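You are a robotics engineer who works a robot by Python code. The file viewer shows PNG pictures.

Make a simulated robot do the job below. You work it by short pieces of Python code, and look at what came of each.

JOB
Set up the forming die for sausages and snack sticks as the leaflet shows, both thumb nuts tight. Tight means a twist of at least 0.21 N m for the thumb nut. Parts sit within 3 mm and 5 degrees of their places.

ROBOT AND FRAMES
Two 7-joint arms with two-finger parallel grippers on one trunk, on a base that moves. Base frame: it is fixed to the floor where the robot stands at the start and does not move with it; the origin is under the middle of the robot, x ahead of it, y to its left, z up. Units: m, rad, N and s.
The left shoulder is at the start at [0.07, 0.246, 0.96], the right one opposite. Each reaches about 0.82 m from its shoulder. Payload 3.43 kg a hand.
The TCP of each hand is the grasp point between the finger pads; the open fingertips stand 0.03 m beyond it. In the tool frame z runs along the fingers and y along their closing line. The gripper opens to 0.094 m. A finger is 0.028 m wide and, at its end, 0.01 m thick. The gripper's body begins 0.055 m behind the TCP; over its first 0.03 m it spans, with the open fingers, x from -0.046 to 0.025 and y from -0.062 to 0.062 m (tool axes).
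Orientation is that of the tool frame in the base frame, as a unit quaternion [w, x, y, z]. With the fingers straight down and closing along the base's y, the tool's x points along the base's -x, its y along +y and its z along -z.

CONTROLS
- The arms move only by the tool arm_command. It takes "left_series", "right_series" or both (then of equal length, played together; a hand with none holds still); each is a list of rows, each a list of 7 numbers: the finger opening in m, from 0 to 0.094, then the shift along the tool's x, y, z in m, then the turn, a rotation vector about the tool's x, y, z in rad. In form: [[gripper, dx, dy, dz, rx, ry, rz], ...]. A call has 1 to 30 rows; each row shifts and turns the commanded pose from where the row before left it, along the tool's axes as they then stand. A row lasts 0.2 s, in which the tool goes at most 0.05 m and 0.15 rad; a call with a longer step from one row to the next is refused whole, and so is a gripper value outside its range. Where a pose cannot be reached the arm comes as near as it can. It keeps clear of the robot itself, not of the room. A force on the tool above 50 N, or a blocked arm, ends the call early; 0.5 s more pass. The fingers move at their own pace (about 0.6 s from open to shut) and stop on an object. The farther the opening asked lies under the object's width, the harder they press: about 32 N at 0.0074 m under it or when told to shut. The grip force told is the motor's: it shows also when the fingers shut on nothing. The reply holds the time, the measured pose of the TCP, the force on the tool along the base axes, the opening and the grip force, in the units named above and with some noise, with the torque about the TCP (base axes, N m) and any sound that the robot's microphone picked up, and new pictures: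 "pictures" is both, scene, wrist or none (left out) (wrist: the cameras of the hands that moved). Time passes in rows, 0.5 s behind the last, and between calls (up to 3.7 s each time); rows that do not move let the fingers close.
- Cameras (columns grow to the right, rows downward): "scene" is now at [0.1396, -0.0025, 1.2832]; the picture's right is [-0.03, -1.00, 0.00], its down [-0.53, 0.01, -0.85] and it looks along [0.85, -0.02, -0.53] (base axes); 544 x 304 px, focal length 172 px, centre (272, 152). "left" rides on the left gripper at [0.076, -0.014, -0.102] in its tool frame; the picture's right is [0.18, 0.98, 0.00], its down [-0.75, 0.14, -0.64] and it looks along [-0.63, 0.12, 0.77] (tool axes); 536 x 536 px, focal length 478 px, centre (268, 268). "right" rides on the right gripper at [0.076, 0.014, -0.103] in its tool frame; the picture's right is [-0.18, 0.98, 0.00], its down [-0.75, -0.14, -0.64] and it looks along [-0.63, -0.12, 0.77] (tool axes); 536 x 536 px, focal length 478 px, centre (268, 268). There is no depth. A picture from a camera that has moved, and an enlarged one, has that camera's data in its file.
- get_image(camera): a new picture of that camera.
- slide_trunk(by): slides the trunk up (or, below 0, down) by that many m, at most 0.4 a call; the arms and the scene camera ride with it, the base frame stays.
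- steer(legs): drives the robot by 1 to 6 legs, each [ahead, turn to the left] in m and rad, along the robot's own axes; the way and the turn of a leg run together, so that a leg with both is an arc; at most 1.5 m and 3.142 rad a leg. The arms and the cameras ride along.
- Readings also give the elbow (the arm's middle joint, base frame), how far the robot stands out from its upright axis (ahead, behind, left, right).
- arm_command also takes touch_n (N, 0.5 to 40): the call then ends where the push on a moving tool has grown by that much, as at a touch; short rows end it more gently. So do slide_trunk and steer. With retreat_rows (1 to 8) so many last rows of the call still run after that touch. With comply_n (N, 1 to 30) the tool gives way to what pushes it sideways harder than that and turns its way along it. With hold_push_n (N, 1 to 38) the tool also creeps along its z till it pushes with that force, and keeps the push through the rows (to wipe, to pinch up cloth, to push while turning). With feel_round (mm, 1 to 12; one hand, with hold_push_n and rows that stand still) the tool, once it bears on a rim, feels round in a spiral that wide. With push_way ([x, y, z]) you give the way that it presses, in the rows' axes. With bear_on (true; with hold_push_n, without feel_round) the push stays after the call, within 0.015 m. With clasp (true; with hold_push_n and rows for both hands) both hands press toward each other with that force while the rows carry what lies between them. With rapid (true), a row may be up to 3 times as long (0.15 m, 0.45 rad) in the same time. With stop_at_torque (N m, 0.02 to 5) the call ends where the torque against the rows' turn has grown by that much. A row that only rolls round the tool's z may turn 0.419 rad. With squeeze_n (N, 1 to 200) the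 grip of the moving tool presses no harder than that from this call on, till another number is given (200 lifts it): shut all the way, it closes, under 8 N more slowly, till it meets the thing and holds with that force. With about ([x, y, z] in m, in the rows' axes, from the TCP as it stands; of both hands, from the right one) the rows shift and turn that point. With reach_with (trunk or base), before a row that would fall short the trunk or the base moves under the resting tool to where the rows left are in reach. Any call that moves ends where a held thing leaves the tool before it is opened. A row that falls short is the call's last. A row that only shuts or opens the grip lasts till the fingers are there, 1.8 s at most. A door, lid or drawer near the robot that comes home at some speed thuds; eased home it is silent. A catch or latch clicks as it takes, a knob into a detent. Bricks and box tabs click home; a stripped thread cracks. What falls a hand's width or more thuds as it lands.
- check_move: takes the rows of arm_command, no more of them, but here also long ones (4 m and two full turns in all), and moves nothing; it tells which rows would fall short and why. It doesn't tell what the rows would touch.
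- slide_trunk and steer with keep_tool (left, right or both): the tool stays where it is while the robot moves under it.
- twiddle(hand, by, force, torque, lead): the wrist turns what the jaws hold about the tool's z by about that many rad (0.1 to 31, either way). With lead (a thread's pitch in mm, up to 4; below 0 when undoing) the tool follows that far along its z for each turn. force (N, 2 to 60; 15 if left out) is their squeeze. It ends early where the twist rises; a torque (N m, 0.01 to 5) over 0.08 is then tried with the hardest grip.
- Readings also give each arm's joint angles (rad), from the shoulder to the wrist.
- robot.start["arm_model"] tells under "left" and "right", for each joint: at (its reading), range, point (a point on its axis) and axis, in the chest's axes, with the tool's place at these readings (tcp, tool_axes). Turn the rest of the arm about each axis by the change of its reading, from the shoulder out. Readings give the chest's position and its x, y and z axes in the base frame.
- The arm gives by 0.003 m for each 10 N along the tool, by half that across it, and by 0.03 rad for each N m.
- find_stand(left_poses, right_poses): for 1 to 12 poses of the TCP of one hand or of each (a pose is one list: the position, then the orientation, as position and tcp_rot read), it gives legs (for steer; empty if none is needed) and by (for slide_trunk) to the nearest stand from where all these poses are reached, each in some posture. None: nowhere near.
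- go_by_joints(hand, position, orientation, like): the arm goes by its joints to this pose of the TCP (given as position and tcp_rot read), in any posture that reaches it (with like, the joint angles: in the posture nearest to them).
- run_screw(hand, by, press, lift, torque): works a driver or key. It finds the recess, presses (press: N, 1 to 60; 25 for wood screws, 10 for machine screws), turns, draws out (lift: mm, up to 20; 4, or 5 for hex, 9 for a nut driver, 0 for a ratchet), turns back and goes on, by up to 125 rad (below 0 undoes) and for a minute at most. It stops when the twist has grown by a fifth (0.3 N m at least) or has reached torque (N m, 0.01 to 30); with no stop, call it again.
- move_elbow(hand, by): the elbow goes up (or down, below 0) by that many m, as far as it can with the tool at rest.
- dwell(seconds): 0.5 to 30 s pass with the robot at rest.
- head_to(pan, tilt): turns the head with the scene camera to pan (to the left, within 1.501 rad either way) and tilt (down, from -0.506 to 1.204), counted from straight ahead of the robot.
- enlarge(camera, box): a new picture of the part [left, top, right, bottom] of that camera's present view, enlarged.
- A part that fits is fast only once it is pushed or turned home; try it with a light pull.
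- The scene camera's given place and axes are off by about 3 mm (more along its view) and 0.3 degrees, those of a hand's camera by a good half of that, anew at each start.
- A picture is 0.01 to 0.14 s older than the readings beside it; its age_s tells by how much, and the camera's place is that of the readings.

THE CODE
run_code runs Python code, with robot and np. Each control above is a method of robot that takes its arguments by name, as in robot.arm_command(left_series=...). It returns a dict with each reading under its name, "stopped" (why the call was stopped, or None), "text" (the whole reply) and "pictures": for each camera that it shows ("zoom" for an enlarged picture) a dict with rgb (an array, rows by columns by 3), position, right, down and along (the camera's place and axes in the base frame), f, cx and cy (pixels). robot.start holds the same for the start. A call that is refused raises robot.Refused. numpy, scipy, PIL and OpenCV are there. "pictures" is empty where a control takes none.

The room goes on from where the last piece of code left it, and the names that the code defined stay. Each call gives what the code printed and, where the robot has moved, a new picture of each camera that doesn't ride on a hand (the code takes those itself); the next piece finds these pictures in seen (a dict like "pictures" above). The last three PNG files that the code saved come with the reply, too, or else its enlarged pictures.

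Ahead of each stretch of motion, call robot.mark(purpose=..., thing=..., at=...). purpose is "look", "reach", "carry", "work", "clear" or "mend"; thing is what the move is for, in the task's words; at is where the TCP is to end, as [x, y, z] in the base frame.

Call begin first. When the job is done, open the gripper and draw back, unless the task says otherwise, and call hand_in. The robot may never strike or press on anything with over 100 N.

Request:
begin()

```text
The code runs in /workdir/runs/start0.
clock: 0.0
left_position: [0.5419, 0.2218, 1.1663]
left_tcp_rot: [0.001, 0.001, 1.0, 0.0]
left_force: [-0.8, -1.1, 0.1]
left_moment: [-0.01, -0.03, -0.04]
left_width: 0.0941
left_grip_force: 0.0
left_joint angles: [2.545, 0.042, 0.29, 0.539, 0.951, -2.723, 1.292]
left_elbow: [0.2549, 0.2497, 1.1833]
right_position: [0.3877, -0.1703, 1.1156]
right_tcp_rot: [0.001, -0.001, 1.0, 0.001]
right_force: [-0.4, -0.2, -0.5]
right_moment: [-0.02, 0.01, 0.01]
right_width: 0.0939
right_grip_force: 0.1
right_joint angles: [2.96, 0.527, 0.815, 1.611, 0.284, -2.215, 1.508]
right_elbow: [0.1345, -0.3739, 1.2153]
trunk travel left (down, up): [-0.54, 0.3]
robot x, y, heading: [-0.0001, -0.0004, -0.004]
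stands out: [0.598, 0.272, 0.31, 0.453]
chest position: [-0.0008, -0.0006, 0.9597]
chest axes: [[1.0, 0.0, -0.0001], [0.0, 1.0, 0.0], [0.0001, 0.0, 1.0]]
head pan, tilt: [-0.028, 0.562]
at 0 s; pictures: scene
```

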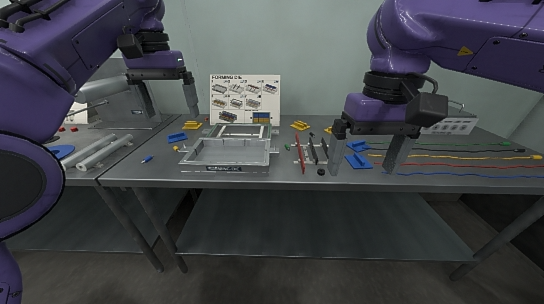

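```python
from PIL import Image
import json
def save(p,name): Image.fromarray(p['rgb']).save(name)
print(robot.start.keys())
r=robot.enlarge(camera='scene',box=[200,68,290,130]); print(r['text']); z1=r['pictures']['zoom']; save(z1,'leaf.png')
r=robot.enlarge(camera='scene',box=[160,110,290,185]); z2=r['pictures']['zoom']; save(z2,'die.png')
r=robot.enlarge(camera='scene',box=[270,110,400,185]); z3=r['pictures']['zoom']; save(z3,'parts.png')
print({k:(v if k!='rgb' else v.shape) for k,v in z1.items()})
print(robot.start['arm_model'])
```

```text
dict_keys(['stopped', 'text', 'clock', 'left_position', 'left_tcp_rot', 'left_force', 'left_moment', 'left_width', 'left_grip_force', 'left_joint angles', 'left_elbow', 'right_position', 'right_tcp_rot', 'right_force', 'right_moment', 'right_width', 'right_grip_force', 'right_joint angles', 'right_elbow', 'trunk travel left (down, up)', 'robot x, y, heading', 'stands out', 'chest position', 'chest axes', 'head pan, tilt', 'pictures', 'arm_model'])
4.90 times; it has an f, cx and cy of its own
{'position': array([ 0.1396, -0.0025,  1.2832]), 'right': array([-0.028 , -0.9996,  0.    ]), 'down': array([-0.5324,  0.0149, -0.8463]), 'along': array([ 0.846 , -0.0237, -0.5327]), 'f': 842.6, 'cx': 404.4, 'cy': 411.9, 'age_s': 0.037, 'rgb': (304, 544, 3)}
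{'left': {'at': [2.54469, 0.04171, 0.2899, 0.53983, 0.9519, -2.72359, 1.29137], 'range': [[-1.15192, 2.96706], [-0.40143, 2.56563], [-2.56563, 2.56563], [0.03491, 2.51327], [-2.86234, 2.86234], [-2.86234, 2.86234], [-3.00197, 3.00197]], 'point': [[0.0699, 0.1771, 0.0001], [0.0699, 0.2463, 0.0001], [0.1186, 0.2499, 0.0719], [0.2562, 0.2499, 0.2237], [0.3399, 0.2459, 0.2965], [0.5429, 0.2207, 0.396], [0.543, 0.2207, 0.341]], 'axis': [[0.0, -1.0, 0.0], [-0.8272, 0.0, 0.562], [-0.5615, -0.0418, -0.8264], [0.214, 0.9574, -0.1937], [-0.8925, 0.111, -0.4372], [-0.834, -0.2376, 0.4981], [-0.0024, -0.0003, 1.0]], 'slides': [False, False, False, False, False, False, False], 'tcp': [0.5433, 0.2208, 0.206], 'tool_axes': [[-1.0, 0.0017, -0.0024], [0.0017, 1.0, 0.0003], [0.0024, 0.0003, -1.0]]}, 'right': {'at': [2.96008, 0.52709, 0.81472, 1.61146, 0.28449, -2.21465, 1.50796], 'range': [[-1.15192, 2.96706], [-0.40143, 2.56563], [-2.56563, 2.56563], [0.03491, 2.51327], [-2.86234, 2.86234], [-2.86234, 2.86234], [-3.00197, 3.00197]], 'point': [[0.0699, -0.177, 0.0001], [0.0699, -0.2463, 0.0001], [0.0834, -0.2899, 0.0739], [0.137, -0.3732, 0.2532], [0.2211, -0.3179, 0.3003], [0.388, -0.1704, 0.3461], [0.388, -0.1703, 0.2911]], 'axis': [[0.0, -1.0, 0.0], [0.9836, 0.0, -0.1804], [0.1559, -0.503, 0.8501], [-0.6534, 0.593, 0.4706], [0.7339, 0.6487, 0.2015], [0.8649, -0.0524, -0.4992], [0.0012, 0.0011, -1.0]], 'slides': [False, False, False, False, False, False, False], 'tcp': [0.3882, -0.1702, 0.1561], 'tool_axes': [[-1.0, -0.0017, -0.0012], [-0.0017, 1.0, 0.0011], [0.0012, 0.0011, -1.0]]}}
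at 0 s; pictures: leaf.png, die.png, parts.png
```

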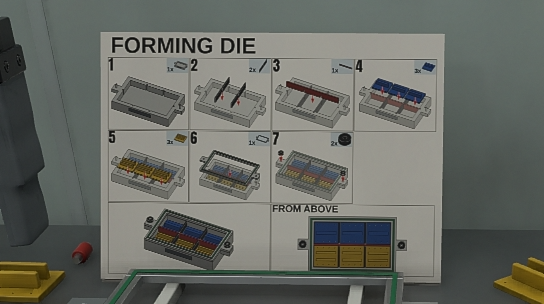

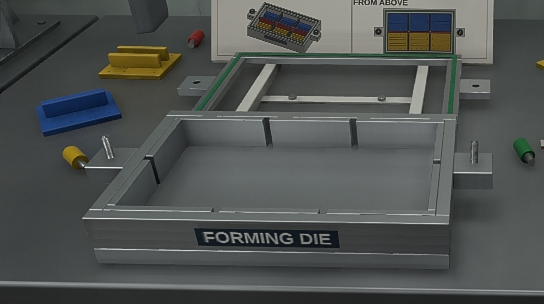

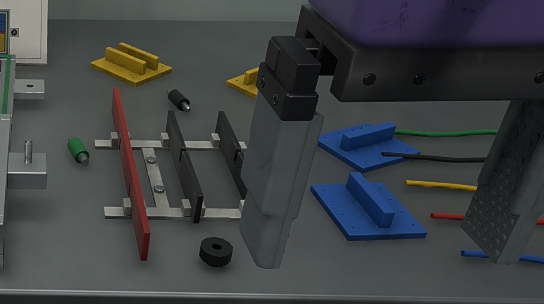

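```python
def zoom(cam,box,name=None,up=1):
    p=robot.enlarge(camera=cam,box=[float(b) for b in box])['pictures']['zoom']
    if name:
        im=Image.fromarray(p['rgb'])
        if up!=1: im=im.resize((int(im.width*up),int(im.height*up)),Image.BICUBIC)
        im.save(name)
    return p
a=zoom('scene',[206,72,286,128])
im=Image.fromarray(a['rgb']); print(im.size, a['f']); im.resize((im.width*3,im.height*3),Image.LANCZOS).save('leaf.png')
L0=robot.get_image(camera='left')['pictures']['left']; save(L0,'l.png')
R0=robot.get_image(camera='right')['pictures']['right']; save(R0,'r.png')
```

```text
(544, 304) 932.9
at 0 s; pictures: leaf.png, l.png, r.png
```

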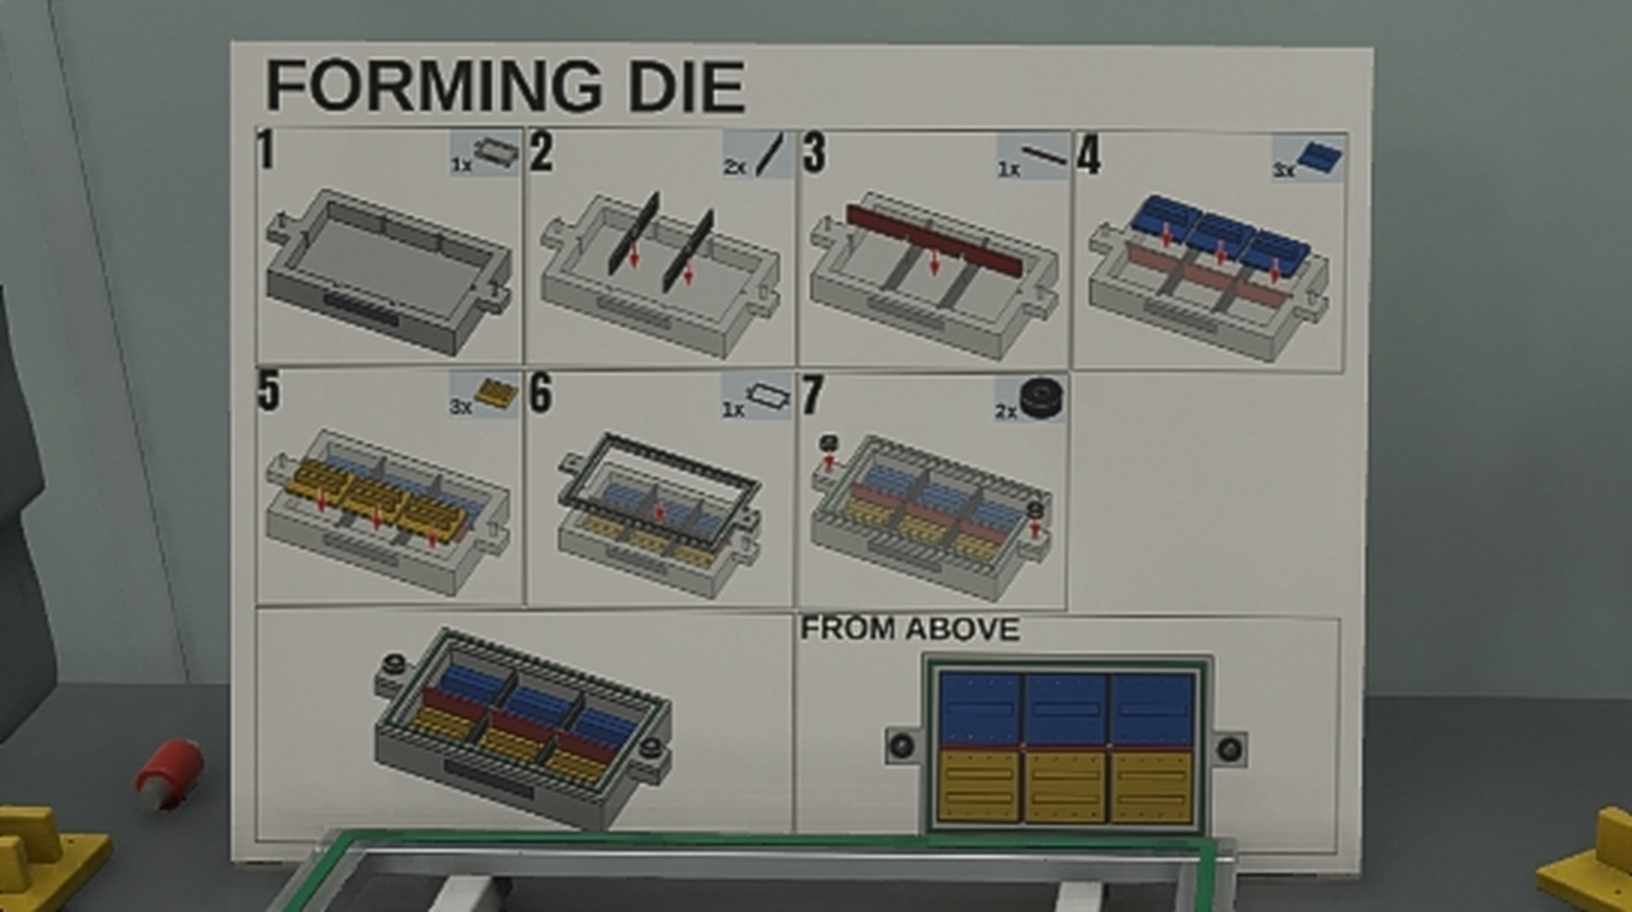

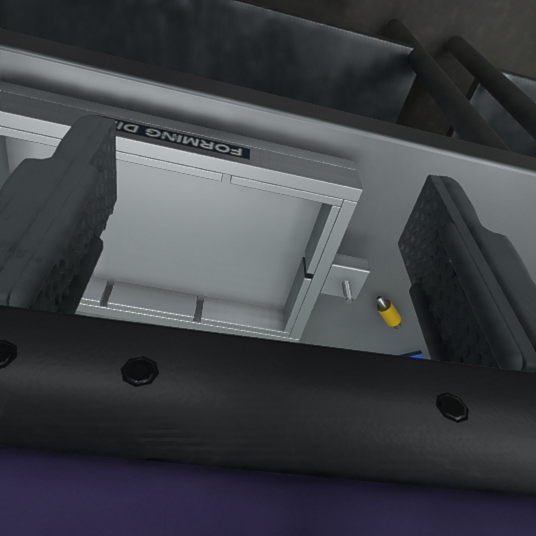

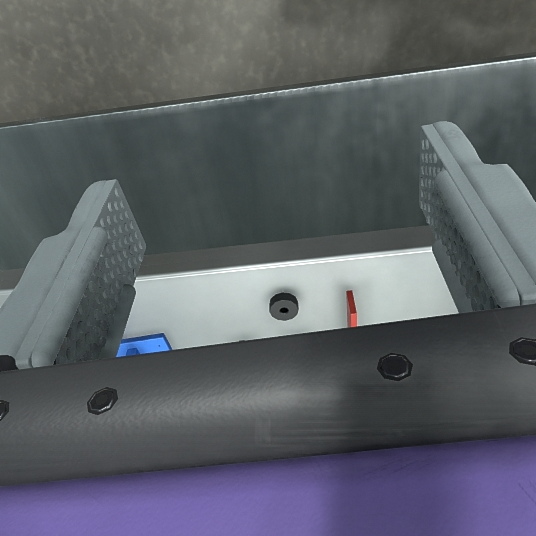

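```python
import cv2
from scipy.spatial.transform import Rotation as Rot
def ray(p,u,v):
    d=np.array(p['along'])+np.array(p['right'])*(u-p['cx'])/p['f']+np.array(p['down'])*(v-p['cy'])/p['f']
    return np.array(p['position']),d/np.linalg.norm(d)
def onz(p,u,v,z):
    o,d=ray(p,u,v); return o+d*(z-o[2])/d[2]
def proj(p,X):
    X=np.asarray(X,float)-np.array(p['position'])
    z=X@np.array(p['along'])
    return np.stack([p['cx']+p['f']*(X@np.array(p['right']))/z,p['cy']+p['f']*(X@np.array(p['down']))/z],-1)
def tri(*obs):
    A=np.zeros((3,3));b=np.zeros(3);rs=[]
    for p,u,v in obs:
        o,d=ray(p,u,v);M=np.eye(3)-np.outer(d,d);A+=M;b+=M@o;rs.append((o,M))
    X=np.linalg.solve(A,b)
    return X,[round(float(np.linalg.norm(M@(X-o))),4) for o,M in rs]
def mosaic(cam,box,s=6):
    base=robot.get_image(camera=cam)['pictures'][cam]
    H,W=base['rgb'].shape[:2]
    l,t,r,b=box
    out=np.zeros((int((b-t)*s),int((r-l)*s),3),np.float32); wt=np.zeros(out.shape[:2],np.float32)
    P=dict(base); P['f']=base['f']*s; P['cx']=(base['cx']-l)*s; P['cy']=(base['cy']-t)*s
    w,h=W/s,H/s
    nx=int(np.ceil((r-l-w)/(w-4)))+1 if r-l>w else 1; ny=int(np.ceil((b-t-h)/(h-4)))+1 if b-t>h else 1
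    for x in np.linspace(l,max(l,r-w),nx):
        for y in np.linspace(t,max(t,b-h),ny):
            z=zoom(cam,[round(x),round(y),min(W,round(x)+round(w)),min(H,round(y)+round(h))])
            k=P['f']/z['f']
            M=np.array([[k,0,P['cx']-k*z['cx']+0.5*k-0.5],[0,k,P['cy']-k*z['cy']+0.5*k-0.5]])
            m=cv2.warpAffine(np.ones(z['rgb'].shape[:2],np.float32),M,(out.shape[1],out.shape[0]))
            im=cv2.warpAffine(z['rgb'].astype(np.float32),M,(out.shape[1],out.shape[0]),flags=cv2.INTER_CUBIC,borderMode=cv2.BORDER_REPLICATE)
            m=(m>0.99).astype(np.float32)
            out+=im*m[...,None]; wt+=m
    P['rgb']=np.clip(out/np.maximum(wt,1e-6)[...,None],0,255).astype(np.uint8)
    return P
def crop(p,box,s=1):
    l,t,r,b=[int(x) for x in box]
    P=dict(p); im=p['rgb'][t:b,l:r]
    P['rgb']=cv2.resize(im,None,fx=s,fy=s,interpolation=cv2.INTER_CUBIC)
    P['f']=p['f']*s;P['cx']=(p['cx']-l)*s;P['cy']=(p['cy']-t)*s
    return P
S0=mosaic('scene',[130,100,420,195])
save(S0,'s0.png')
SA=crop(S0,[0,0,960,570],2); save(SA,'sa.png')
SB=crop(S0,[840,0,1740,570],2); save(SB,'sb.png')
```

```text
at 0 s; pictures: s0.png, sa.png, sb.png
```

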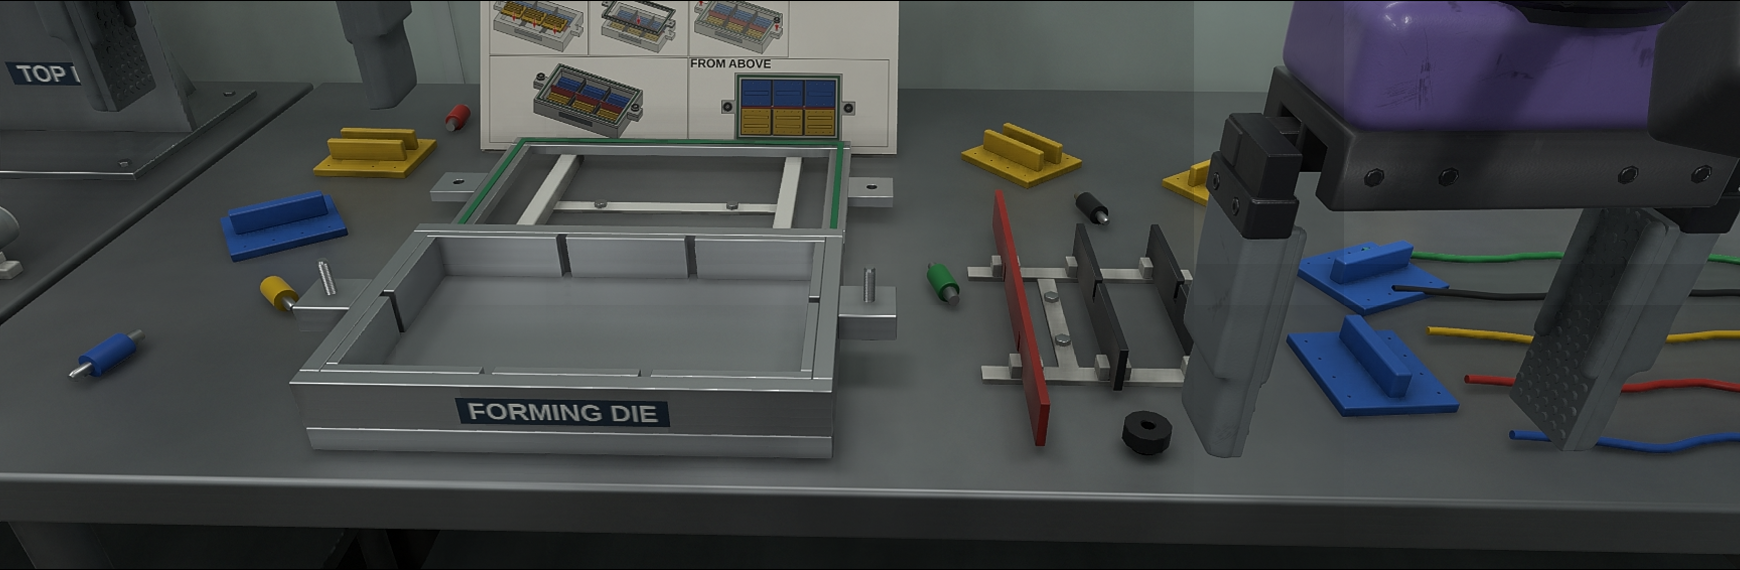

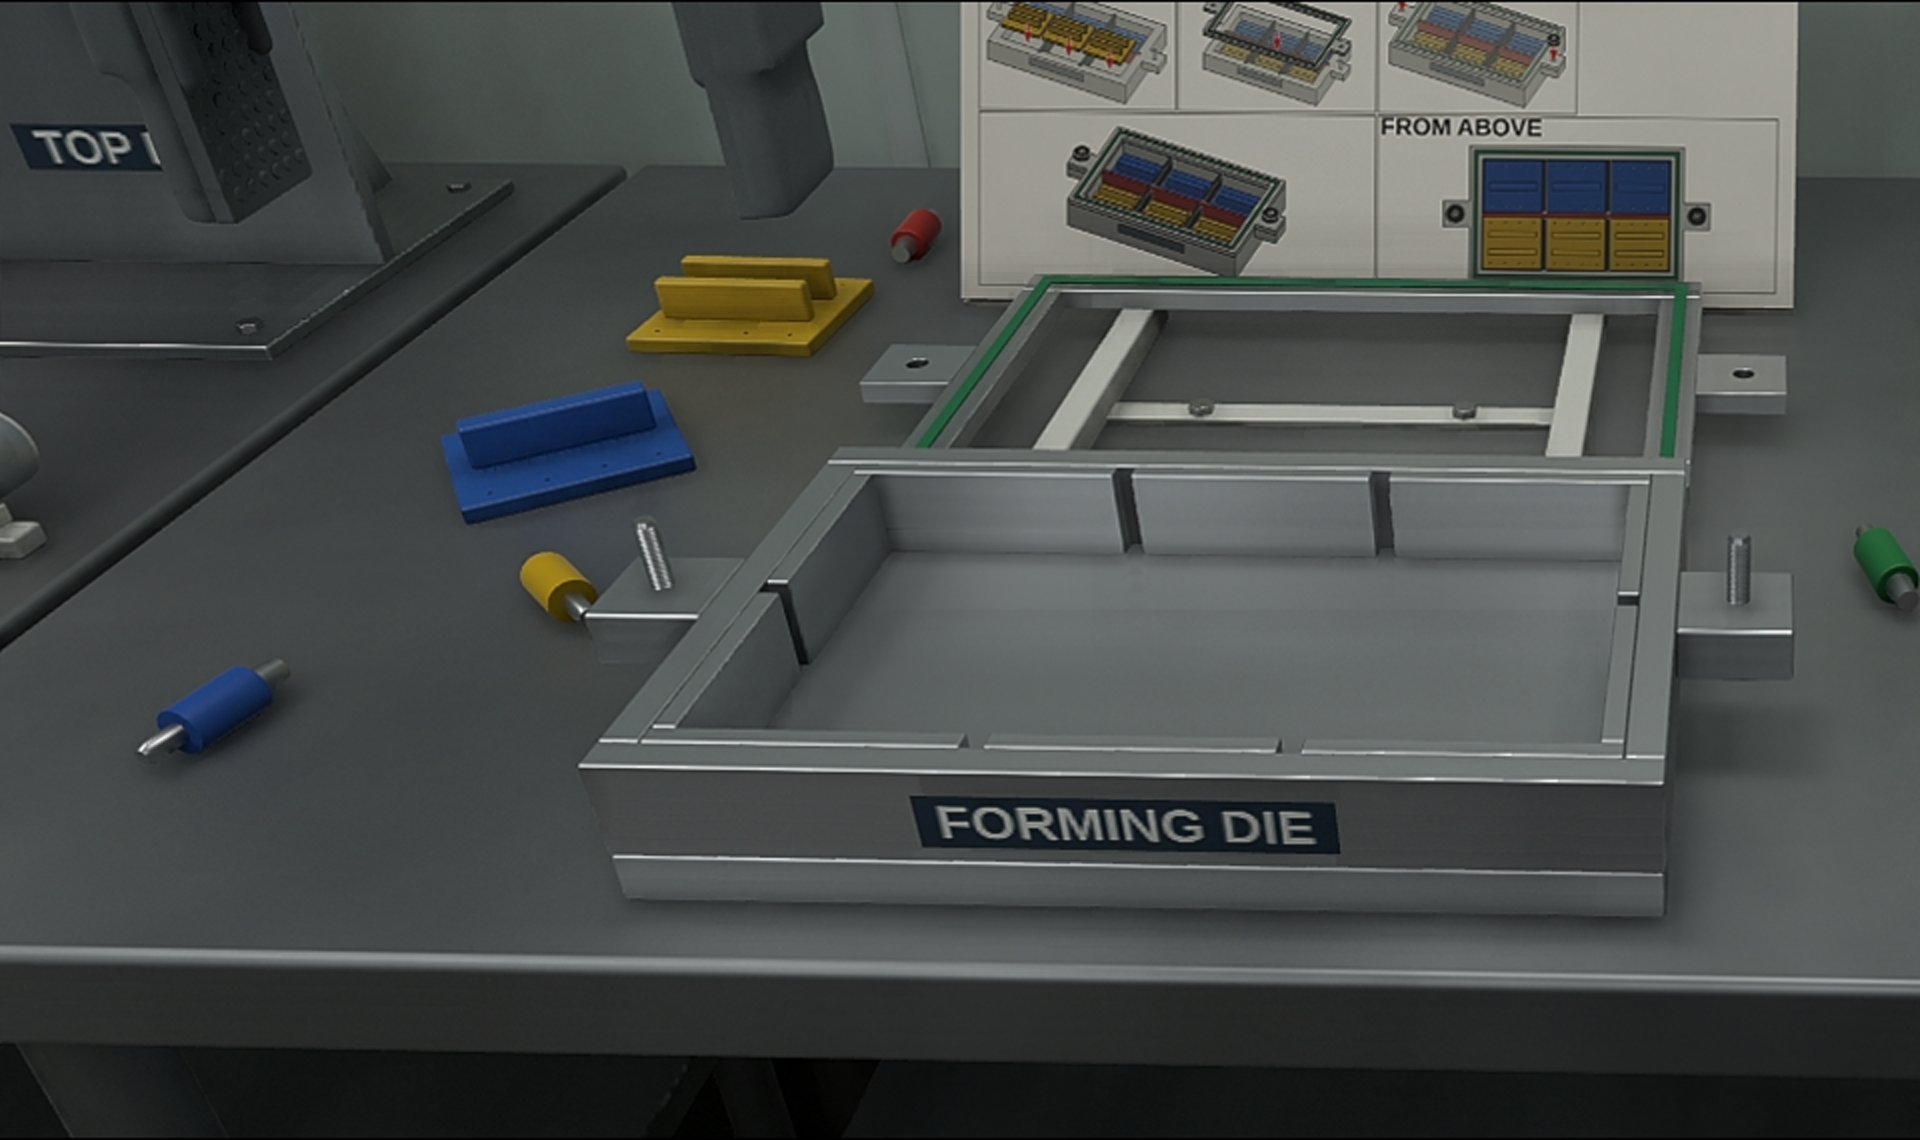

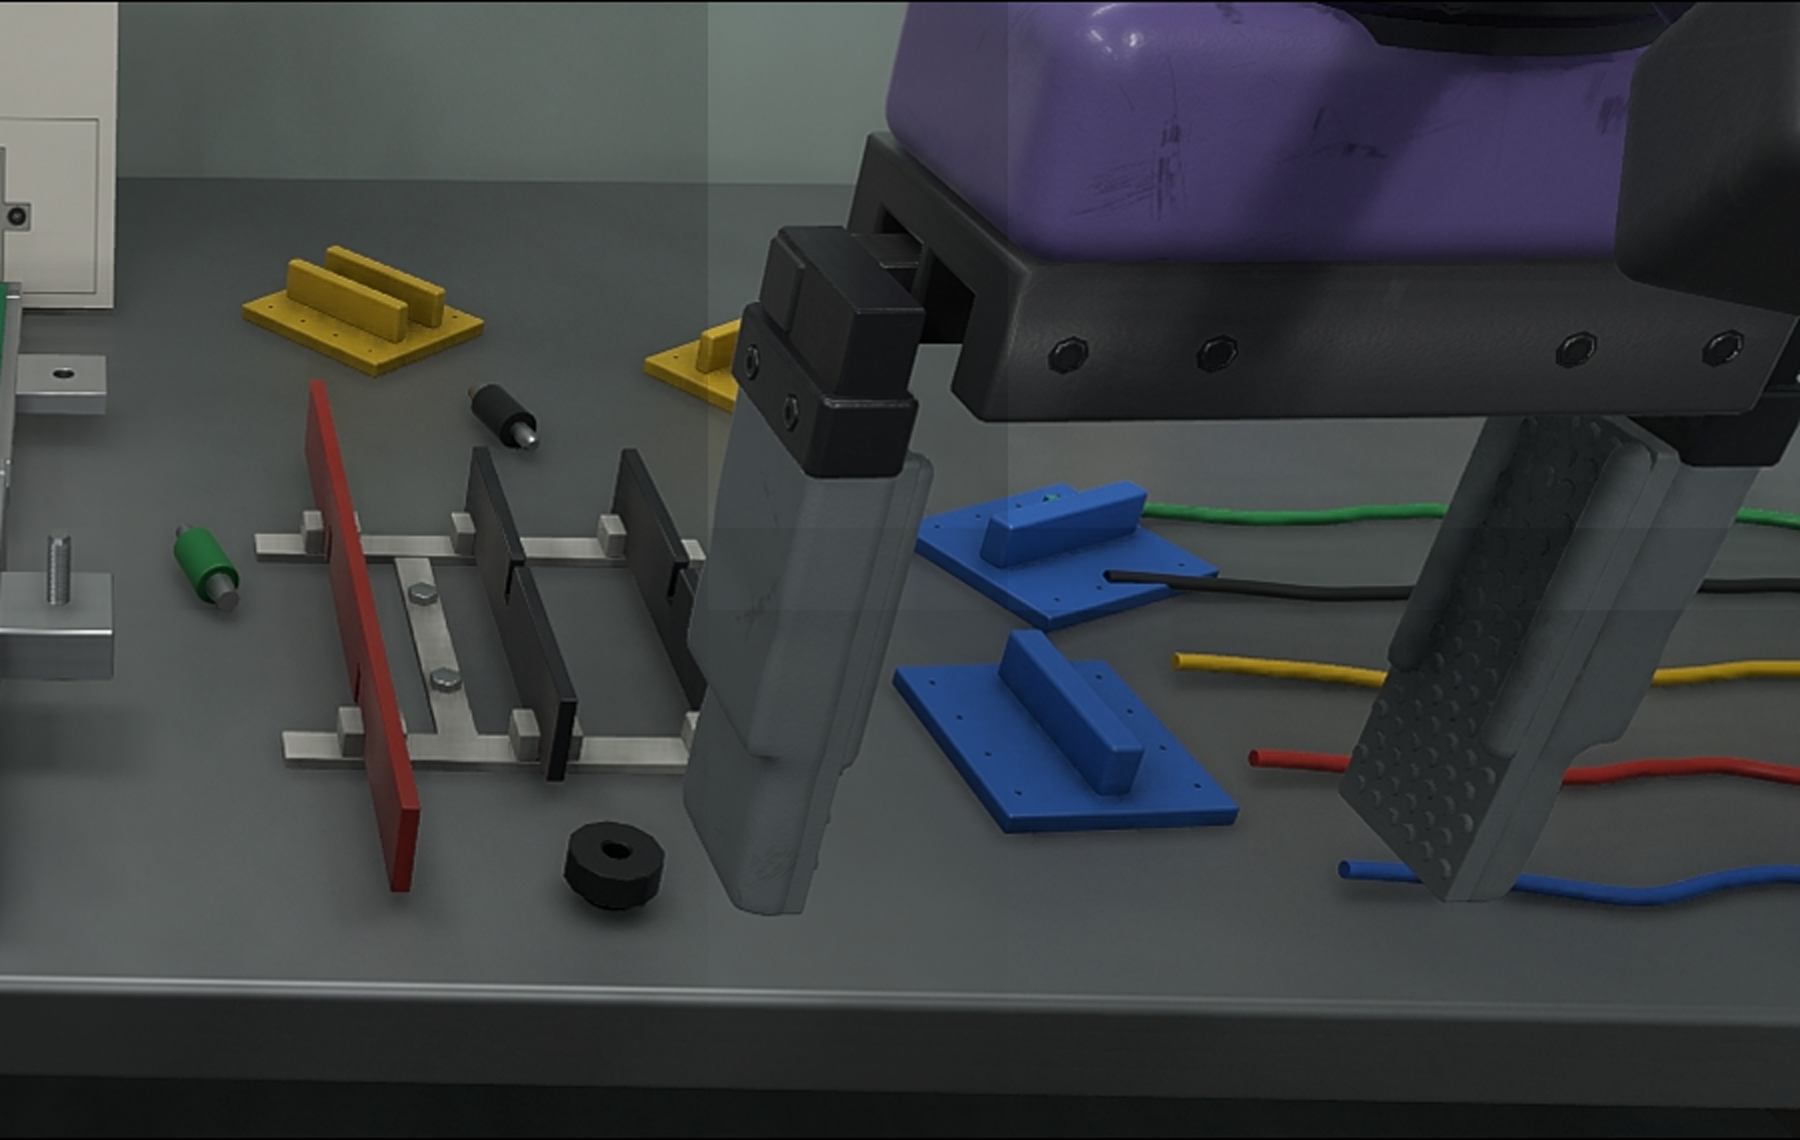

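```python
LA=mosaic('left',[60,90,430,370],4); save(LA,'la.png')
RA=mosaic('right',[110,240,450,370],4); save(RA,'ra.png')
```

```text
at 0 s; pictures: la.png, ra.png
```

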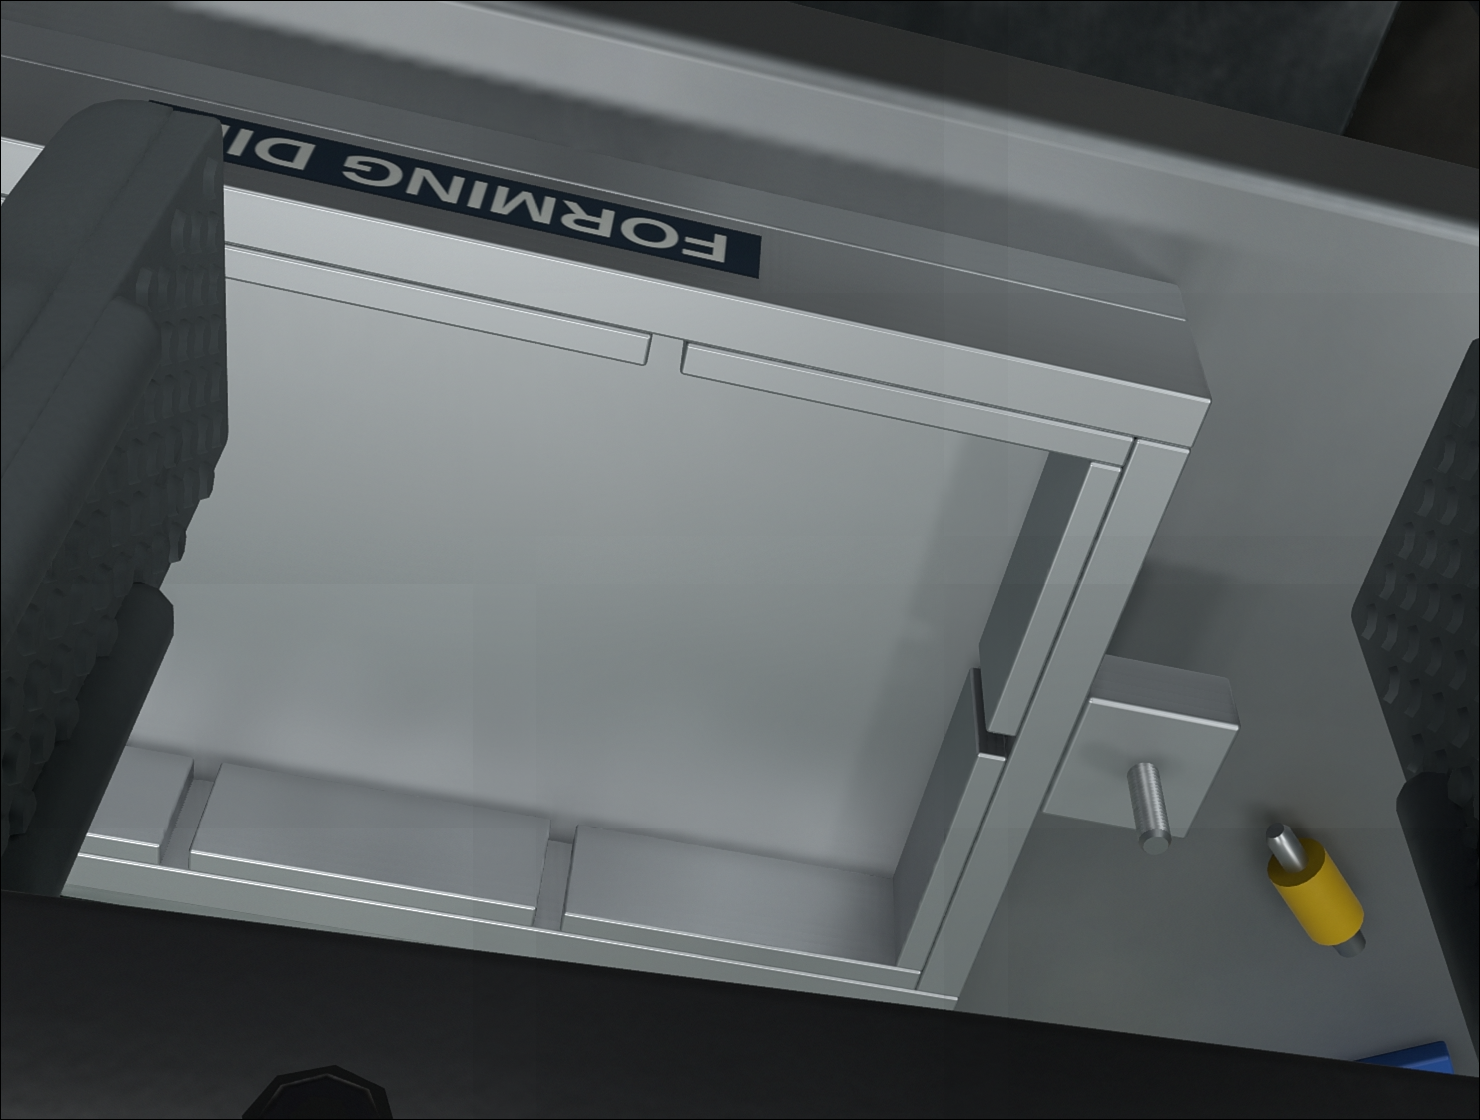

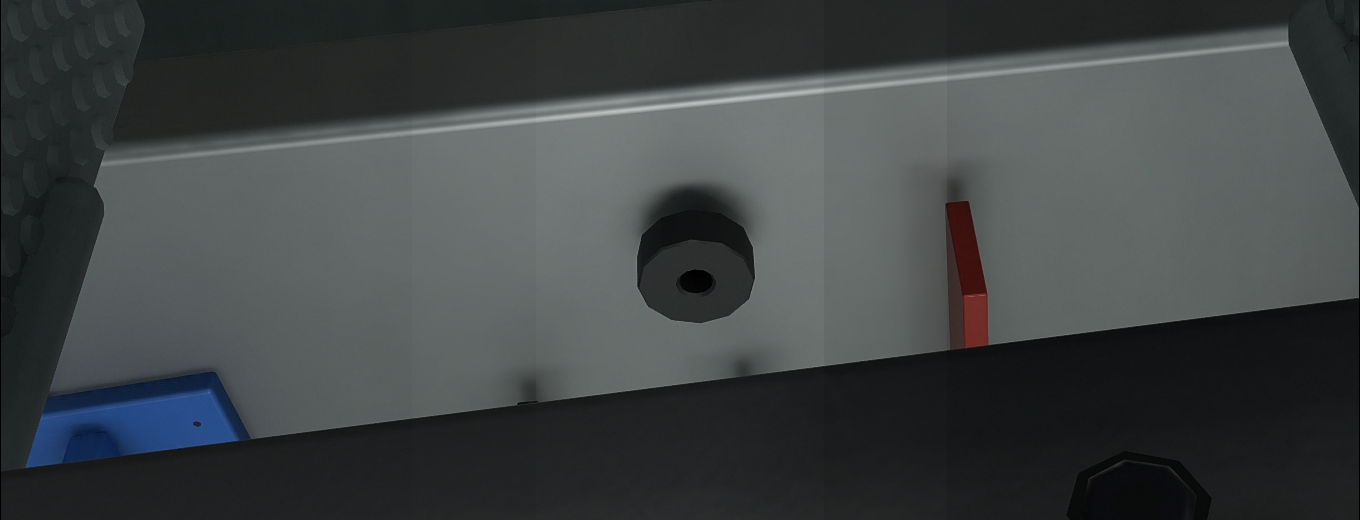

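```python
np.set_printoptions(precision=4,suppress=True,linewidth=150)
print('FL top',tri((SA,579,766),(LA,1211,400)))
print('FL seam',tri((SA,612,856),(LA,1186,320)))
print('FL bot',tri((SA,625,897),(LA,1178,285)))
print('stud top',tri((SA,646,521),(LA,1155,842)))
print('lug FL',tri((SA,586,614),(LA,1239,728)))
print('inner BL floor',tri((SA,891,551),(LA,893,876)))
print('label TL',tri((SA,910,796),(LA,759,278)))
print('slot left back edge',tri((SA,788,581),(LA,979,755)))
print('back slot1 L top',tri((SA,1112,474),(LA,565,914)))
print('back slot1 R top',tri((SA,1133,474),(LA,535,908)))
print('back slot2 L top',tri((SA,1370,478),(LA,191,852)))
print('back slot2 R top',tri((SA,1391,478),(LA,159,846)))
print('nut top',tri((SB,617,849),(RA,696,282)))
print('red top front',tri((SB,411,809),(RA,975,294)))
print('red bot front',tri((SB,401,890),(RA,957,203)))
print('blue corner',tri((SB,1006,820),(RA,211,391)))
```

```text
FL top (array([0.6628, 0.3273, 0.9089]), [0.0016, 0.0016])
FL seam (array([0.6627, 0.3269, 0.8739]), [0.0017, 0.0017])
FL bot (array([0.6623, 0.3272, 0.8574]), [0.0017, 0.0017])
stud top (array([0.7671, 0.3418, 0.9368]), [0.0012, 0.0012])
lug FL (array([0.7497, 0.3618, 0.9105]), [0.0015, 0.0015])
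inner BL floor (array([0.8475, 0.2955, 0.8775]), [0.001, 0.001])
label TL (array([0.6568, 0.2271, 0.8999]), [0.0012, 0.0012])
slot left back edge (array([0.7698, 0.3007, 0.9106]), [0.0012, 0.0012])
back slot1 L top (array([0.8448, 0.2042, 0.9115]), [0.0005, 0.0005])
back slot1 R top (array([0.8437, 0.1961, 0.9118]), [0.0003, 0.0003])
back slot2 L top (array([0.8417, 0.1059, 0.9096]), [0.0001, 0.0001])
back slot2 R top (array([0.8408, 0.0978, 0.9099]), [0.0, 0.0])
nut top (array([ 0.6488, -0.203 ,  0.8776]), [0.0023, 0.0023])
red top front (array([ 0.6461, -0.1356,  0.8967]), [0.002, 0.002])
red bot front (array([ 0.6471, -0.1357,  0.8637]), [0.002, 0.002])
blue corner (array([ 0.6819, -0.3449,  0.8612]), [0.0032, 0.0032])
at 0 s; pictures: none, as the robot has not moved
```

```python
zt=0.858
for n,(p,u,v,z) in dict(dieFL=(SA,579,766,.91),dieFR=(SA,1664,782,.91),dieBL=(SA,836,448,.91),dieBR=(SA,1686,459,.91),studL=(SA,661,586,.91),studR=(SA,1738,600,.91),
  holeL=(SA,916,364,.885),holeR=(SA,1743,374,.885),frBL=(SA,1033,275,.885),frBR=(SA,1701,284,.885),leafL=(SA,962,300,zt),leafR=(SA,1793,308,zt),
  yelL=(SA,750,310,zt+.006),blueL=(SA,565,448,zt+.006),yelR1=(SB,364,315,zt+.006),yelR2c=(SB,645,362,zt+.006),blueR1=(SB,1066,550,zt+.006),blueR2=(SB,1062,735,zt+.006),
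  redF=(SB,411,809,.897),redB=(SB,317,380,.897),b1F=(SB,567,700,.897),b1B=(SB,480,448,.897),b2B=(SB,629,450,.897),edge=(SA,900,962,zt),edge2=(SB,1700,1000,zt),back=(SB,400,180,zt)).items():
    print(n,onz(p,u,v,z))
def Rdown(yaw,):
    return Rot.from_euler('z',yaw)*Rot.from_matrix(np.diag([-1.,1,-1]))
def q(R): x=R.as_quat(); return [float(x[3]),float(x[0]),float(x[1]),float(x[2])]
def fromq(w): return Rot.from_quat([w[1],w[2],w[3],w[0]])
def pose(p,yaw): return [float(x) for x in p]+q(Rdown(np.radians(yaw)))
r=robot.find_stand(left_poses=[pose([1.08,.42,.89],-90),pose([.77,.34,.95],0),pose([.72,.25,.9],-90)],right_poses=[pose([1.1,-.22,.89],60),pose([.65,-.2,.885],0),pose([.76,.2,.92],0),pose([.72,.15,.9],90)])
print(r['text'])
```

```text
dieFL [0.6603 0.3276 0.91  ]
dieFR [ 0.6428 -0.0045  0.91  ]
dieBL [0.8717 0.3184 0.91  ]
dieBR [ 0.853  -0.0155  0.91  ]
studL [0.7675 0.3452 0.91  ]
studR [ 0.7476 -0.0313  0.91  ]
holeL [1.0032 0.3308 0.885 ]
holeR [ 0.9822 -0.0436  0.885 ]
frBL [1.1061 0.3034 0.885 ]
frBR [ 1.0855 -0.0275  0.885 ]
leafL [1.1393 0.3525 0.858 ]
leafR [ 1.1171 -0.0754  0.858 ]
yelL [1.1155 0.4507 0.864 ]
blueL [0.9653 0.4776 0.864 ]
yelR1 [ 1.0911 -0.1996  0.864 ]
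yelR2c [ 1.0322 -0.3246  0.864 ]
blueR1 [ 0.8497 -0.4444  0.864 ]
blueR2 [ 0.7219 -0.3839  0.864 ]
redF [ 0.6428 -0.1358  0.897 ]
redB [ 0.9477 -0.1521  0.897 ]
b1F [ 0.7005 -0.1987  0.897 ]
b1B [ 0.8821 -0.2089  0.897 ]
b2B [ 0.8787 -0.269   0.897 ]
edge [0.627  0.2309 0.858 ]
edge2 [ 0.589  -0.5184  0.858 ]
back [ 1.299  -0.2564  0.858 ]
legs: None
by: None
at 0 s; pictures: scene
```

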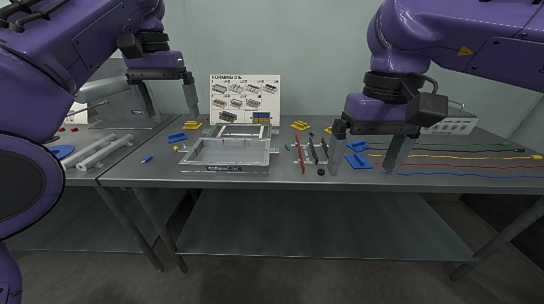

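```python
U=mosaic('scene',[90,170,544,304],3); 
im=(255*(U['rgb']/255.)**0.6).astype(np.uint8); Image.fromarray(im).save('u.png')
AM=robot.start['arm_model']
def fk(hand,qq,full=False):
    m=AM[hand]; R=np.eye(3); t=np.zeros(3); pts=[];axs=[]
    for i in range(7):
        a=np.array(m['axis'][i]);a/=np.linalg.norm(a);p=np.array(m['point'][i])
        pts.append(R@p+t);axs.append(R@a)
        th=qq[i]-m['at'][i]
        K=np.array([[0,-a[2],a[1]],[a[2],0,-a[0]],[-a[1],a[0],0]])
        Ri=np.eye(3)+np.sin(th)*K+(1-np.cos(th))*K@K
        t=t+R@(p-Ri@p);R=R@Ri
    P=R@np.array(m['tcp'])+t; Rt=R@np.array(m['tool_axes']).T
    return (P,Rt,np.array(pts),np.array(axs)) if full else (P,Rt)
for j4 in [0.035,0.1,0.2,0.3,0.54,1,1.5,2,2.5]:
    qq=list(AM['left']['at']);qq[3]=j4
    _,_,pts,_=fk('left',qq,True); print(j4,np.linalg.norm(pts[5]-pts[1]))
for nm,kw in dict(yl=dict(left_poses=[pose([1.115,.45,.895],-90)]),yr=dict(right_poses=[pose([1.09,-.2,.895],60)]),fr=dict(left_poses=[pose([1.0,.3,.91],0)],right_poses=[pose([.98,-.02,.91],0)])).items():
    print(nm,robot.find_stand(**kw)['text'])
```

```text
0.035 0.6249363050879815
0.1 0.6261842985404095
0.2 0.6268192426563584
0.3 0.6258954377945146
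0.54 0.6173409121806757
1 0.5764762759967428
1.5 0.497987081214167
2 0.38895272454123636
2.5 0.2566736995062368
yl legs: [[0.0, 0.675], [0.4802, 0.0], [0.0, -1.723]]
by: 0.1
yr legs: [[0.0, -0.464], [0.3354, 0.0], [0.0, 1.511]]
by: 0.1
fr legs: [[0.0, 0.38], [0.4039, 0.0], [0.0, -0.38]]
by: 0.1
at 0 s; pictures: scene, u.png
```

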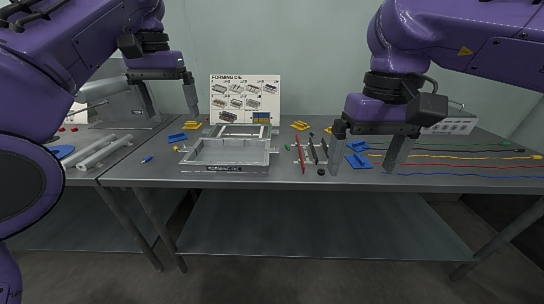

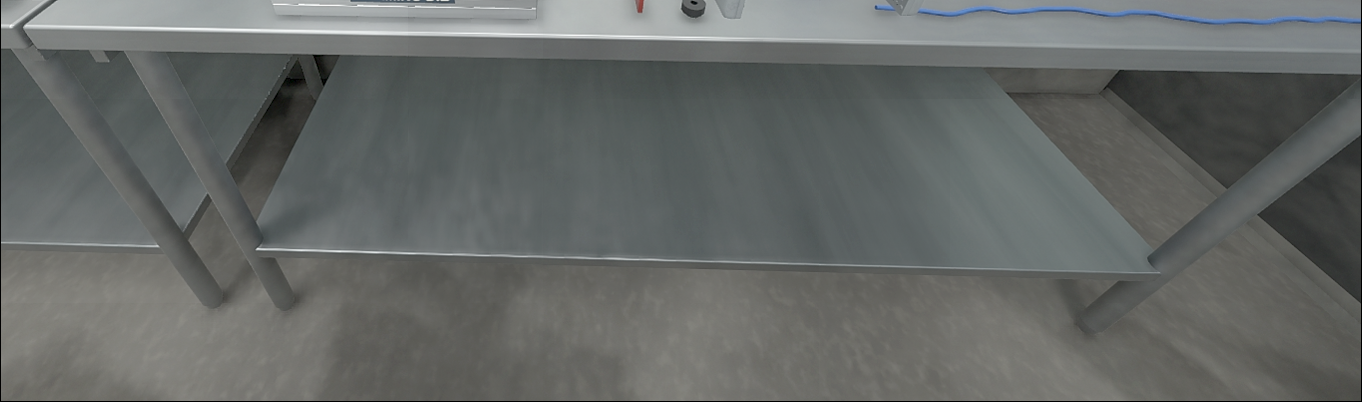

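```python
print(onz(U,285,303,0),onz(U,1092,325,0),onz(U,212,300,0))
for z in [0.15,0.2,0.22,0.25,0.3]:
    print(z,onz(U,258,249,z),onz(U,1160,272,z))
print(onz(U,25,27,.858),onz(U,1360,48,.858))
```

```text
[0.7032 0.5627 0.    ] [ 0.6116 -1.1931  0.    ] [0.7138 0.7282 0.    ]
0.15 [0.7431 0.5955 0.15  ] [ 0.6445 -1.2812  0.15  ]
0.2 [0.7165 0.5691 0.2   ] [ 0.6223 -1.2248  0.2   ]
0.22 [0.7058 0.5585 0.22  ] [ 0.6134 -1.2022  0.22  ]
0.25 [0.6898 0.5427 0.25  ] [ 0.6    -1.1683  0.25  ]
0.3 [0.6632 0.5163 0.3   ] [ 0.5777 -1.1119  0.3   ]
[0.6446 0.6293 0.858 ] [ 0.5625 -0.9738  0.858 ]
at 0 s; pictures: none, as the robot has not moved
```

```python
def ik(hand,P,Rt,q0,it=60):
    m=AM[hand];lo,hi=np.array(m['range']).T;qq=np.array(q0,float)
    for _ in range(it):
        p,R,pts,axs=fk(hand,qq,True)
        e=np.r_[P-p,0.3*Rot.from_matrix(Rt@R.T).as_rotvec()]
        if np.linalg.norm(e)<3e-4: return qq
        J=np.vstack([np.cross(axs,p-pts).T,0.3*axs.T])
        d=J.T@np.linalg.solve(J@J.T+2e-4*np.eye(6),e)
        d*=min(1,0.4/np.abs(d).max())
        qq=np.clip(qq+d,lo+0.03,hi-0.03)
    return None
rng=np.random.default_rng(0)
def feas(hand,p,yaw,base,cz,n=12):
    Rb=Rot.from_euler('z',base[2]).as_matrix()
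    P=Rb.T@(np.array(p)-[base[0],base[1],cz]);Rt=Rb.T@Rdown(np.radians(yaw)).as_matrix()
    lo,hi=np.array(AM[hand]['range']).T;best=None
    for k in range(n):
        s=np.array(AM[hand]['at'])+(rng.normal(size=7)*0.5 if k else 0)
        r=ik(hand,P,Rt,np.clip(s,lo,hi))
        if r is not None and r[5]<0:
            mg=np.minimum(r-lo,hi-r).min()
            if best is None or mg>best[0]: best=(round(mg,2),r.round(2),round(fk(hand,r,True)[2][3][2]+cz,2))
    return best
T=[('right',[.79,-.204,.91],-3),('right',[.79,-.204,1.0],-3),('right',[.757,.205,.93],-3),('right',[.757,.205,1.0],-3),('right',[.795,-.144,.98],-3),('right',[.757,.157,.93],87),('right',[.72,-.384,.9],0),('right',[.72,-.384,1.0],0),('right',[.85,-.444,.9],-55),('right',[.85,-.444,.9],125),('right',[1.09,-.2,.9],45),('right',[1.03,-.38,.9],-55),('right',[.71,.06,.92],87),('right',[.71,.06,1.0],87),('left',[.965,.478,.9],-60),('left',[.8,.25,.92],-93)]
for cz in [1.1,1.16]:
    print(cz)
    for h,p,y in T: print(h,p,y,feas(h,p,y,[.365,.08,np.radians(12)],cz))
```

```text
1.1
right [0.79, -0.204, 0.91] -3 (np.float64(0.21), array([ 2.72,  1.82,  0.5 ,  2.3 , -0.91, -2.21,  1.66]), np.float64(1.04))
right [0.79, -0.204, 1.0] -3 (np.float64(0.26), array([ 2.71,  1.66,  0.76,  2.26, -0.52, -2.4 ,  1.82]), np.float64(1.09))
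right [0.757, 0.205, 0.93] -3 (np.float64(0.66), array([ 1.69,  0.25,  1.51,  1.76, -0.88, -1.84,  2.34]), np.float64(1.13))
right [0.757, 0.205, 1.0] -3 (np.float64(0.64), array([ 1.99,  0.24,  1.42,  1.72, -0.63, -1.77,  2.24]), np.float64(1.21))
right [0.795, -0.144, 0.98] -3 (np.float64(0.24), array([ 2.58,  1.42,  0.76,  2.28, -0.69, -2.  ,  1.73]), np.float64(1.14))
right [0.757, 0.157, 0.93] 87 (np.float64(0.59), array([ 1.43,  0.41,  1.75,  1.92, -0.9 , -2.15,  0.94]), np.float64(1.07))
right [0.72, -0.384, 0.9] 0 (np.float64(0.15), array([ 2.38,  2.37,  1.12,  2.21, -0.77, -2.71,  1.27]), np.float64(0.95))
right [0.72, -0.384, 1.0] 0 (np.float64(0.03), array([ 2.08,  2.15,  1.54,  2.17, -0.31, -2.83,  1.5 ]), np.float64(1.03))
right [0.85, -0.444, 0.9] -55 (np.float64(0.1), array([ 2.87,  0.74, -0.66,  1.63, -0.21, -1.  ,  0.86]), np.float64(1.29))
right [0.85, -0.444, 0.9] 125 (np.float64(0.76), array([ 2.02,  1.8 ,  1.18,  1.63, -1.01, -2.  , -1.46]), np.float64(1.07))
right [1.09, -0.2, 0.9] 45 (np.float64(0.65), array([ 1.72,  0.64,  1.12,  0.69, -0.69, -1.73, -0.05]), np.float64(1.12))
right [1.03, -0.38, 0.9] -55 (np.float64(0.82), array([ 1.97,  0.97,  0.7 ,  0.85, -0.56, -1.61,  1.37]), np.float64(1.15))
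right [0.71, 0.06, 0.92] 87 (np.float64(0.19), array([ 1.81,  0.75,  1.39,  2.32, -0.92, -1.73,  0.77]), np.float64(1.15))
right [0.71, 0.06, 1.0] 87 (np.float64(0.24), array([ 2.35,  0.69,  1.16,  2.28, -0.57, -1.56,  0.54]), np.float64(1.26))
left [0.965, 0.478, 0.9] -60 (np.float64(0.75), array([ 1.58,  0.45,  1.5 ,  0.78, -0.93, -1.86, -0.34]), np.float64(1.1))
left [0.8, 0.25, 0.92] -93 (np.float64(0.67), array([ 1.53,  0.59,  1.65,  1.84, -0.93, -2.  ,  0.08]), np.float64(1.09))
1.16
right [0.79, -0.204, 0.91] -3 (np.float64(0.23), array([ 2.43,  1.74,  0.56,  2.28, -1.18, -1.86,  1.46]), np.float64(1.12))
right [0.79, -0.204, 1.0] -3 (np.float64(0.21), array([ 1.63,  1.68,  1.61,  2.3 , -0.83, -2.03,  1.56]), np.float64(1.16))
right [0.757, 0.205, 0.93] -3 (np.float64(0.49), array([ 2.03,  0.09,  1.03,  1.75, -0.8 , -1.24,  2.02]), np.float64(1.28))
right [0.757, 0.205, 1.0] -3 (np.float64(0.58), array([ 2.06,  0.18,  1.2 ,  1.76, -0.7 , -1.47,  2.09]), np.float64(1.29))
right [0.795, -0.144, 0.98] -3 (np.float64(0.21), array([ 2.72,  1.37,  0.4 ,  2.3 , -0.92, -1.72,  1.59]), np.float64(1.21))
right [0.757, 0.157, 0.93] 87 (np.float64(0.6), array([ 2.01,  0.28,  1.05,  1.91, -0.91, -1.28,  0.5 ]), np.float64(1.27))
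right [0.72, -0.384, 0.9] 0 None
right [0.72, -0.384, 1.0] 0 (np.float64(0.03), array([ 2.31,  2.28,  1.25,  2.21, -0.53, -2.83,  1.43]), np.float64(1.04))
right [0.85, -0.444, 0.9] -55 (np.float64(0.51), array([ 2.46,  1.89,  0.72,  1.61, -1.19, -1.94,  1.63]), np.float64(1.09))
right [0.85, -0.444, 0.9] 125 (np.float64(0.79), array([ 1.82,  1.77,  1.17,  1.61, -1.11, -1.71, -1.6 ]), np.float64(1.14))
right [1.09, -0.2, 0.9] 45 (np.float64(0.6), array([ 1.64,  0.59,  1.01,  0.63, -0.64, -1.57, -0.15]), np.float64(1.16))
right [1.03, -0.38, 0.9] -55 (np.float64(0.77), array([ 1.79,  0.96,  0.79,  0.81, -0.61, -1.49,  1.31]), np.float64(1.18))
right [0.71, 0.06, 0.92] 87 (np.float64(0.21), array([ 2.09,  0.57,  0.94,  2.31, -1.1 , -1.23,  0.59]), np.float64(1.27))
right [0.71, 0.06, 1.0] 87 (np.float64(0.2), array([ 2.25,  0.65,  1.07,  2.32, -0.79, -1.41,  0.55]), np.float64(1.3))
left [0.965, 0.478, 0.9] -60 (np.float64(0.7), array([ 1.51,  0.42,  1.41,  0.73, -0.95, -1.69, -0.43]), np.float64(1.14))
left [0.8, 0.25, 0.92] -93 (np.float64(0.68), array([ 1.62,  0.57,  1.37,  1.83, -1.06, -1.67, -0.08]), np.float64(1.17))
at 0 s; pictures: none, as the robot has not moved
```

```python
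robot.mark(purpose='reach',thing='first black divider',at=[0.79,-0.204,0.91])
st=robot.slide_trunk(by=0.18); print(st['text'])
S1=mosaic('scene',[130,120,440,225]); save(S1,'s1.png')
```

```text
clock: 2.8
left_position: [0.5444, 0.2201, 1.3471]
left_tcp_rot: [0.001, 0.001, 1.0, 0.0]
left_force: [0.4, 0.7, -0.6]
left_moment: [-0.01, -0.01, 0.03]
left_width: 0.0941
left_grip_force: 0.0
left_joint angles: [2.546, 0.04, 0.286, 0.543, 0.949, -2.717, 1.286]
left_elbow: [0.2574, 0.2505, 1.3633]
right_position: [0.3891, -0.1706, 1.2957]
right_tcp_rot: [0.0, -0.001, 1.0, 0.001]
right_force: [0.1, 0.0, -0.3]
right_moment: [0.01, -0.04, 0.03]
right_width: 0.0939
right_grip_force: 0.2
right_joint angles: [2.96, 0.529, 0.813, 1.614, 0.283, -2.211, 1.506]
right_elbow: [0.1376, -0.3737, 1.396]
trunk travel left (down, up): [-0.72, 0.12]
robot x, y, heading: [-0.0001, -0.0004, -0.004]
stands out: [0.598, 0.272, 0.31, 0.454]
chest position: [0.0008, 0.0004, 1.1396]
chest axes: [[1.0, 0.0, -0.0004], [0.0, 1.0, 0.0001], [0.0004, -0.0001, 1.0]]
head pan, tilt: [-0.028, 0.562]
at 3 s; pictures: scene, s1.png
```

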